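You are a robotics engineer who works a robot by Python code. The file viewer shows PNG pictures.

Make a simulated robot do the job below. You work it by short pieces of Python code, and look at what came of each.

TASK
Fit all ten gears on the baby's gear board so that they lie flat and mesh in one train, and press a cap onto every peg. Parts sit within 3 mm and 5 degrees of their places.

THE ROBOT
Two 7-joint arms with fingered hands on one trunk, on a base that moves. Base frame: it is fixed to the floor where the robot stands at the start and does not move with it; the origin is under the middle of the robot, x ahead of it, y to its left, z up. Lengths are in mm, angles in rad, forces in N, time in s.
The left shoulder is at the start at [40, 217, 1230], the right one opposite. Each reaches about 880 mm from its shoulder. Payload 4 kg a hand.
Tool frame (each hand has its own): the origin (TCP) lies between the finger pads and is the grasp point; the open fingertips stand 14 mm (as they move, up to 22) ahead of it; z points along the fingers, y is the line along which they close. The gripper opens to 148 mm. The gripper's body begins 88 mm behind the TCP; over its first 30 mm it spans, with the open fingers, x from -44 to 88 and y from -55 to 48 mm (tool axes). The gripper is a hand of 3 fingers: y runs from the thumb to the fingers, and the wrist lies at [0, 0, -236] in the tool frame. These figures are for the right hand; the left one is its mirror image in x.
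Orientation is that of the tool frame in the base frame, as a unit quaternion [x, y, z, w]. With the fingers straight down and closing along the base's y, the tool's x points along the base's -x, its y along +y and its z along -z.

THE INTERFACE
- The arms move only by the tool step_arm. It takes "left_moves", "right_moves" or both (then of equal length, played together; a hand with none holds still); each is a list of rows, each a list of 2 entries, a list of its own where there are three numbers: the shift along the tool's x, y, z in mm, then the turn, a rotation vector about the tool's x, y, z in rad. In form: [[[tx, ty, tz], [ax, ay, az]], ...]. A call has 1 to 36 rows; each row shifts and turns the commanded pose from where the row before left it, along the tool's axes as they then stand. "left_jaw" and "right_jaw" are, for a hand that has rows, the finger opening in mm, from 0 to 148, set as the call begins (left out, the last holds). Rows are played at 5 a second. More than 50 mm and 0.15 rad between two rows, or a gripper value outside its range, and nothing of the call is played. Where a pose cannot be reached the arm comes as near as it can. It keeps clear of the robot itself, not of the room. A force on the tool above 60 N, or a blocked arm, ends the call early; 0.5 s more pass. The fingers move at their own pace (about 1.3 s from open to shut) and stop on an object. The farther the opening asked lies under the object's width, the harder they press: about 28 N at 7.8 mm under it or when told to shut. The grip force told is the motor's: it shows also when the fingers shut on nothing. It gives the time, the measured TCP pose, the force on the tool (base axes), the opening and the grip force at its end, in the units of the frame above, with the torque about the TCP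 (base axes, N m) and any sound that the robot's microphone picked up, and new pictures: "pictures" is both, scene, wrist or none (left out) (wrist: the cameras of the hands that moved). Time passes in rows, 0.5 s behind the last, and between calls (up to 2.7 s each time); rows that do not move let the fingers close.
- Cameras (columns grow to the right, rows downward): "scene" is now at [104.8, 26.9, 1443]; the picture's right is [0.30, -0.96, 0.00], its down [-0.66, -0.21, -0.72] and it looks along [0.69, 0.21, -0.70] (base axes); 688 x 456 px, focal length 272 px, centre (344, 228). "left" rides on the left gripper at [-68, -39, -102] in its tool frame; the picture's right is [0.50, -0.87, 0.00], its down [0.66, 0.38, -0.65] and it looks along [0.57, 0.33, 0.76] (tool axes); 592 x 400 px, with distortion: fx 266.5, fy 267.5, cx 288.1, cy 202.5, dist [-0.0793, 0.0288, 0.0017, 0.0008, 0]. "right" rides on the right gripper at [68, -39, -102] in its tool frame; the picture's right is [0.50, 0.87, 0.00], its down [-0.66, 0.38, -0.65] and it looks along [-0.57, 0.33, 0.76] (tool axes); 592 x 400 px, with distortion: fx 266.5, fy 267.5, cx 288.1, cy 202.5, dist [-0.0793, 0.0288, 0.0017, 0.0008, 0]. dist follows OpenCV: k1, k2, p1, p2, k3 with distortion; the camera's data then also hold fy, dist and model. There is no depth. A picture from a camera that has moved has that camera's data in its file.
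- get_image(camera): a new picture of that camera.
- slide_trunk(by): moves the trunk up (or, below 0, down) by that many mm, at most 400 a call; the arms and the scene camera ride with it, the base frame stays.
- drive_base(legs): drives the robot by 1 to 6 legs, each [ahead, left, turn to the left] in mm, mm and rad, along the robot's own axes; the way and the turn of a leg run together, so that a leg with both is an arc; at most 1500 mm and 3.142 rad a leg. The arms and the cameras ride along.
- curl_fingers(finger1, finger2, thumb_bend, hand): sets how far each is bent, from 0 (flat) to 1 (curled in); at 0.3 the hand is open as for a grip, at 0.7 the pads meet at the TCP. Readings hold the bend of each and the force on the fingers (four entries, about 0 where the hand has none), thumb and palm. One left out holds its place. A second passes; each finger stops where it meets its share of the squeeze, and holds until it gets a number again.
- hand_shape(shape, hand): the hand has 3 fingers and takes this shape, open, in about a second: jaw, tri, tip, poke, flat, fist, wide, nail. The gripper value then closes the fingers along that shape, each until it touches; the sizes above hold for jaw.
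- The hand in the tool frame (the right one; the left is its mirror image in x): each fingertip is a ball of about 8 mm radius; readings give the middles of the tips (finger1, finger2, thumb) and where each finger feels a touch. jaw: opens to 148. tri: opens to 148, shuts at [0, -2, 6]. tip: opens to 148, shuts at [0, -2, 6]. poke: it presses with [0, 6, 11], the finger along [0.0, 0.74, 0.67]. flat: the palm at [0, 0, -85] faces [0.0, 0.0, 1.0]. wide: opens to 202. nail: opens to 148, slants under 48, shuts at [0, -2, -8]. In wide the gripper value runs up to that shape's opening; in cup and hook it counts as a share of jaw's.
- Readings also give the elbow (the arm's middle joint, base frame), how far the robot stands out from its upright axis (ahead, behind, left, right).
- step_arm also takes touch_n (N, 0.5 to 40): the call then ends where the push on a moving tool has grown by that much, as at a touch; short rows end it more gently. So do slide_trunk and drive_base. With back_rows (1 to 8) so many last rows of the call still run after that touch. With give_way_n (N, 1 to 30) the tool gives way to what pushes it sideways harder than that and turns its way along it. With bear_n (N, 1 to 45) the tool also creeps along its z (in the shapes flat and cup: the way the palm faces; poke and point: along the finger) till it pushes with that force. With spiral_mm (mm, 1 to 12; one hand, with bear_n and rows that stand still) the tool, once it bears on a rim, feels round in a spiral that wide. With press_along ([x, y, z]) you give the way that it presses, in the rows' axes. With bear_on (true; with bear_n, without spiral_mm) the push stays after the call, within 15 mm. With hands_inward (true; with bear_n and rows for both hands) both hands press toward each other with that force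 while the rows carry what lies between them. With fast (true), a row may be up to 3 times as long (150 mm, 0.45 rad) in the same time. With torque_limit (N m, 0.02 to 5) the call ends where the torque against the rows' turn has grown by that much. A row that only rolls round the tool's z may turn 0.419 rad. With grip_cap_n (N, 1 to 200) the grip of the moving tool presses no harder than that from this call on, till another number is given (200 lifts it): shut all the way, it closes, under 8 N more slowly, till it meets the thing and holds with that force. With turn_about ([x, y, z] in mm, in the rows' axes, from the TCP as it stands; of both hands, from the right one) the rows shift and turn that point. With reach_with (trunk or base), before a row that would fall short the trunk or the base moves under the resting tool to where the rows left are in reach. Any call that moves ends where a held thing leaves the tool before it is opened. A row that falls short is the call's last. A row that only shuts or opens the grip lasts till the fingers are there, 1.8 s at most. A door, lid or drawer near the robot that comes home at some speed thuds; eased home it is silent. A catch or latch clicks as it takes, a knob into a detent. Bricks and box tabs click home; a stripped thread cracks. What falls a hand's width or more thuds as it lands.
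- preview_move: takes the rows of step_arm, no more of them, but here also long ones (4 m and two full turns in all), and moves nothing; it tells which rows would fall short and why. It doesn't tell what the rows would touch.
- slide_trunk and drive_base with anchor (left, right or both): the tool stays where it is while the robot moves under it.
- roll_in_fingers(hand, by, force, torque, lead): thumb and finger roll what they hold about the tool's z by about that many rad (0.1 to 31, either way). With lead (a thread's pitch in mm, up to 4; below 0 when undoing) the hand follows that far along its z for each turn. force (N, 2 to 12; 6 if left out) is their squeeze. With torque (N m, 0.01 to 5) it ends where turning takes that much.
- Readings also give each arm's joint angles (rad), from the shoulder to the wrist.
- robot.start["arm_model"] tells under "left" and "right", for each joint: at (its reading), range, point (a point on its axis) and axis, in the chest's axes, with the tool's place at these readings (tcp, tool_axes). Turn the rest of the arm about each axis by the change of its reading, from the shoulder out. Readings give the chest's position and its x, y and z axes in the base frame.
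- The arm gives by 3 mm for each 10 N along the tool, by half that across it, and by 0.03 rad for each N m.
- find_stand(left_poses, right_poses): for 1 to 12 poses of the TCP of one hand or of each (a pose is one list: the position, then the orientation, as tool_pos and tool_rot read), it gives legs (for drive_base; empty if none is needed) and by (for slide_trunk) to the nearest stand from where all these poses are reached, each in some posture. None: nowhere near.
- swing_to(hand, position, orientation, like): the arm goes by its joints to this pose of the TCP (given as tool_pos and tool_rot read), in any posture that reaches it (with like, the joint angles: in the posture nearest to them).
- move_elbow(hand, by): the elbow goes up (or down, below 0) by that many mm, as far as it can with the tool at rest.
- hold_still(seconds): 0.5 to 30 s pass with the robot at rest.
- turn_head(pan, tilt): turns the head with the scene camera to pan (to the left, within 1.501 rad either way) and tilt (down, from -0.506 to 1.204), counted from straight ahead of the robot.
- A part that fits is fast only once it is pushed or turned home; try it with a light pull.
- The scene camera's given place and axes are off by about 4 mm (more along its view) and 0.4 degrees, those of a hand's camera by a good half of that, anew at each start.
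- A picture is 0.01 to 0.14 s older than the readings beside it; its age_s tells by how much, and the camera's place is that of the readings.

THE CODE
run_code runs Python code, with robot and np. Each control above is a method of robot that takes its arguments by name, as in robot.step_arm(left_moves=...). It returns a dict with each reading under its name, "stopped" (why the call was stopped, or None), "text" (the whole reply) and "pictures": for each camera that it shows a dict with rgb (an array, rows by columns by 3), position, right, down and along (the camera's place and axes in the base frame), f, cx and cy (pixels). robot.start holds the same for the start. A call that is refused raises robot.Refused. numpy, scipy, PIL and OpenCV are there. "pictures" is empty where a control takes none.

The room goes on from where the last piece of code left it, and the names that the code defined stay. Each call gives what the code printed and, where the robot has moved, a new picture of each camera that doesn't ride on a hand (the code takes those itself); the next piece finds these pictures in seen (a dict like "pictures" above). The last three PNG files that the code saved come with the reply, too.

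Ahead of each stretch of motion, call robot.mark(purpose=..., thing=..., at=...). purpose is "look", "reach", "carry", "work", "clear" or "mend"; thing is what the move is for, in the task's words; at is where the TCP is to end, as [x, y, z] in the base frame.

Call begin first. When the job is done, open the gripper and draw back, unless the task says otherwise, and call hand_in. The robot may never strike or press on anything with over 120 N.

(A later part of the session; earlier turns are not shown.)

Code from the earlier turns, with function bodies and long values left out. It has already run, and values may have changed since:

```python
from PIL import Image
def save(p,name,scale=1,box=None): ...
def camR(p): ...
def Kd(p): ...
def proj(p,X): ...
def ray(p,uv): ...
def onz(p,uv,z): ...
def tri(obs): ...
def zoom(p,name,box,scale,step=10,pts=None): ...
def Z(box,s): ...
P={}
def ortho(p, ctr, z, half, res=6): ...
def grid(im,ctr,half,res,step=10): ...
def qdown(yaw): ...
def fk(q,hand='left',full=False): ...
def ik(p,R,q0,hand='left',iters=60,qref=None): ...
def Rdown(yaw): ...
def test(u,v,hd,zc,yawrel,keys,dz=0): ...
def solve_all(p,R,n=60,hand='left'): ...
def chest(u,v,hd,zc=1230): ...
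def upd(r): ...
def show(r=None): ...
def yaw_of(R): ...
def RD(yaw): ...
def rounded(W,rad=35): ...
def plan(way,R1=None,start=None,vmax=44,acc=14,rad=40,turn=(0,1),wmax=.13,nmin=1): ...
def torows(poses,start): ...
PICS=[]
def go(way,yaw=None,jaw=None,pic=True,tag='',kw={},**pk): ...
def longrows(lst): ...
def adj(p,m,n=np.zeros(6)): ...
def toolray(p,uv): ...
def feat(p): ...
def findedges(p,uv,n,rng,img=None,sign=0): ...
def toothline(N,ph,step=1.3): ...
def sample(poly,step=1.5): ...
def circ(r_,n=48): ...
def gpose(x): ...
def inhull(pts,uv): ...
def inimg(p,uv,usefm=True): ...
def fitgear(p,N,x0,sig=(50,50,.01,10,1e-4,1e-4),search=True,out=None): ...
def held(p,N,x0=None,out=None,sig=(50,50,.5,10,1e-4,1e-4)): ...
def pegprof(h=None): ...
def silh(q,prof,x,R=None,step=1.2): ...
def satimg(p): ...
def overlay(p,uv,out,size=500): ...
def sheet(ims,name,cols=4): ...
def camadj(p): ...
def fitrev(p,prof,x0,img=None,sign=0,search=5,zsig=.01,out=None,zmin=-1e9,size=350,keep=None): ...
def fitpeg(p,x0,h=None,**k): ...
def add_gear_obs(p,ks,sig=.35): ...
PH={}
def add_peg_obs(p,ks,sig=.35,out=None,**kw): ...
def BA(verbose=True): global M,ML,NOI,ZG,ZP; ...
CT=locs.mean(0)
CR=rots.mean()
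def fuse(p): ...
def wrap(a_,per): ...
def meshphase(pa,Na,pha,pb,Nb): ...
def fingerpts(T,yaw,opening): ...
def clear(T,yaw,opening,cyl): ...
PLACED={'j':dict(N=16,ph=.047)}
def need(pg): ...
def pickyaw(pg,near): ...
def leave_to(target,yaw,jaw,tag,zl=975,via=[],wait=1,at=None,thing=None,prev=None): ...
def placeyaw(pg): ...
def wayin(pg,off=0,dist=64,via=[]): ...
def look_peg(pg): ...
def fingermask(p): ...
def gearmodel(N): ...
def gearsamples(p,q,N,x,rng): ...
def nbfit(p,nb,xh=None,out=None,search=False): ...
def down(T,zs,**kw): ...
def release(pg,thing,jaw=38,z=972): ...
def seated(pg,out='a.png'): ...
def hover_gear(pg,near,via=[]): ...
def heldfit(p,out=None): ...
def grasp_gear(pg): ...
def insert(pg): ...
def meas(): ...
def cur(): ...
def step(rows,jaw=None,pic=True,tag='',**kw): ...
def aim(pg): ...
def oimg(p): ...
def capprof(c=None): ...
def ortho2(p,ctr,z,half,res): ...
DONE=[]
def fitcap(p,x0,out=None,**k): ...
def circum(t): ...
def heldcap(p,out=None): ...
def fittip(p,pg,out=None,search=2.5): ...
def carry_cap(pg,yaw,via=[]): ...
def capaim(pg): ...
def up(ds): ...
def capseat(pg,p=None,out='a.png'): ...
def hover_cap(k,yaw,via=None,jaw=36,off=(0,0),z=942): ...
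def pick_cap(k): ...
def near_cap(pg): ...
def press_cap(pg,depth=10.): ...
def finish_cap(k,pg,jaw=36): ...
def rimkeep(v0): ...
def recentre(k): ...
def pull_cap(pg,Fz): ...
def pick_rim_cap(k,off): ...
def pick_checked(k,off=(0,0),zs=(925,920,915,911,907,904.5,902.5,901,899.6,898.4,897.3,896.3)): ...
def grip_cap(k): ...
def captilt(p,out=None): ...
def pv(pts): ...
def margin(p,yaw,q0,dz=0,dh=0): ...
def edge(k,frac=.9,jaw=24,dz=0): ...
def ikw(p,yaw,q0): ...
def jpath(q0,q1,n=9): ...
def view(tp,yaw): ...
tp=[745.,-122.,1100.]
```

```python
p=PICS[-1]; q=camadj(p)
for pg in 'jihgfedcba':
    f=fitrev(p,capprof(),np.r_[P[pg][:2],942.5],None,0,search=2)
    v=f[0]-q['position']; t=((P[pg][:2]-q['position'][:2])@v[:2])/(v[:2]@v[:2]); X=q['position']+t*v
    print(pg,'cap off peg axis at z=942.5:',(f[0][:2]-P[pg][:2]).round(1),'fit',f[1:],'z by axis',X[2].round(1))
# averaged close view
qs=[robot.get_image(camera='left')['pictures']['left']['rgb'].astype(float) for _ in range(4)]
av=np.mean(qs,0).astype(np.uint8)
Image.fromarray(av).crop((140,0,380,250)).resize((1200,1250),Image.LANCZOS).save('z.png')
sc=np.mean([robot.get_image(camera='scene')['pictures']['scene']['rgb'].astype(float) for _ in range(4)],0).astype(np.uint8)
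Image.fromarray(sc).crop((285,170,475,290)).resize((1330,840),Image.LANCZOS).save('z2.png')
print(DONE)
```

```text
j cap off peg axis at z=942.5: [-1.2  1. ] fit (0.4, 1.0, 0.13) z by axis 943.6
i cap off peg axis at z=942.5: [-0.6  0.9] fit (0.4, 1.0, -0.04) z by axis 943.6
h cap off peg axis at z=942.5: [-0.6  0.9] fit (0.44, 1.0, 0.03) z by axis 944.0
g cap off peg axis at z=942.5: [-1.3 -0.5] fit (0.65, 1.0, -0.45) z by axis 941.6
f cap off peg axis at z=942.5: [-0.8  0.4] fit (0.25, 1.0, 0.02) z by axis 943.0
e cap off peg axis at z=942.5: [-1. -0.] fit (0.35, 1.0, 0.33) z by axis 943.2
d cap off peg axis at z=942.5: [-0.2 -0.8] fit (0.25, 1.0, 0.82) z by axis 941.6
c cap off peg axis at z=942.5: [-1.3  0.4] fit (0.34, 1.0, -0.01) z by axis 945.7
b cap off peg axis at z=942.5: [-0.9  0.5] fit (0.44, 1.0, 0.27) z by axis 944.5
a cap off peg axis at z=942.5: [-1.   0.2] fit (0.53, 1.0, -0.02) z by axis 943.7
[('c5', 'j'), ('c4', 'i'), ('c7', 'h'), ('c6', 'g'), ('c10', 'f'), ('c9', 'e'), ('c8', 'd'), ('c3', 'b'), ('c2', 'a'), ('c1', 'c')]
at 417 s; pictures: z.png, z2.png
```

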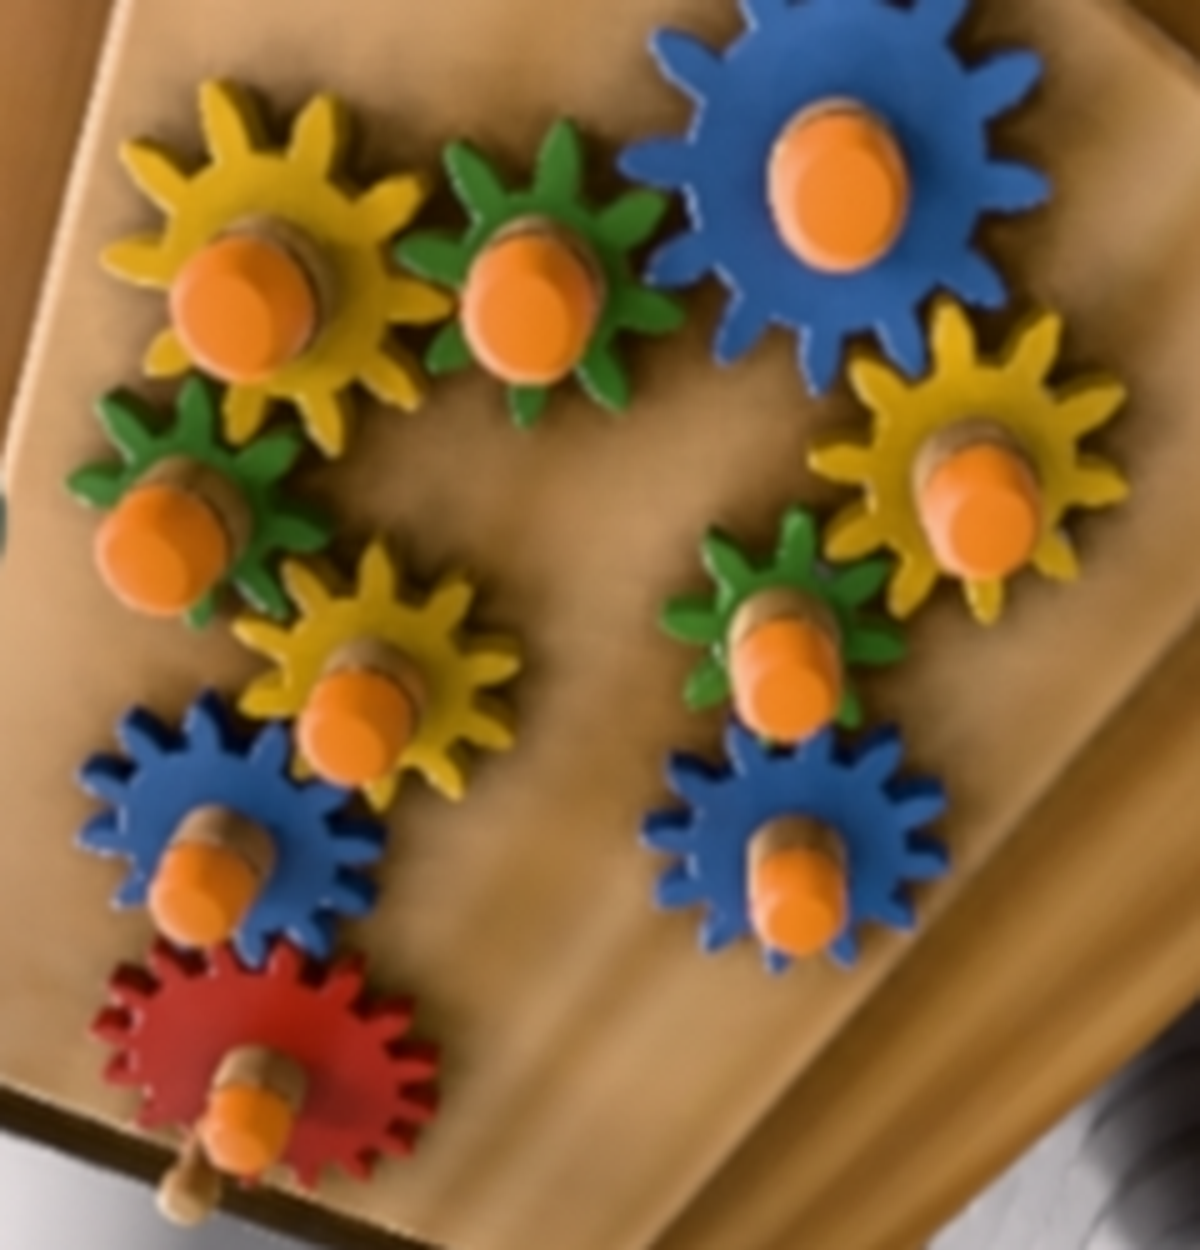

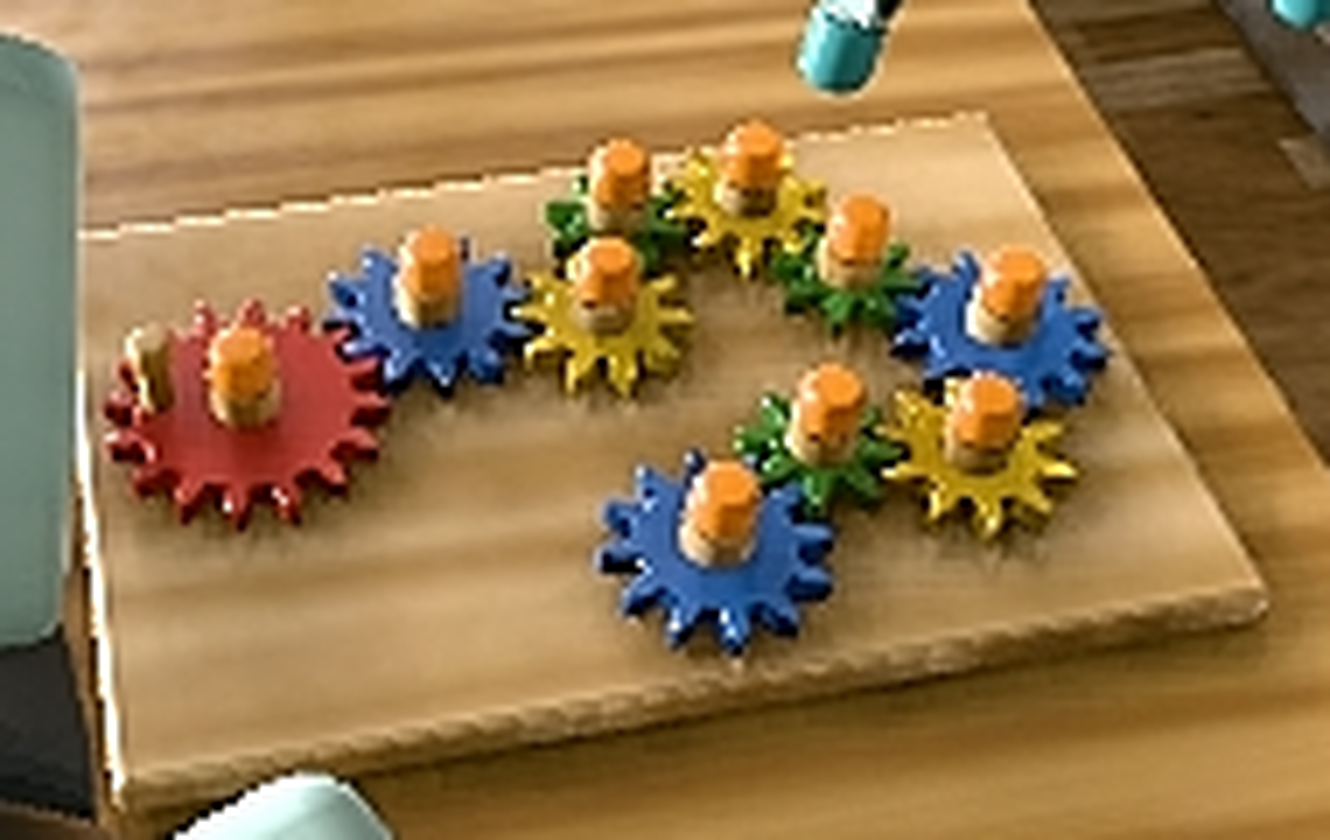

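Request:
hand_in()

```text
Handed in.
```

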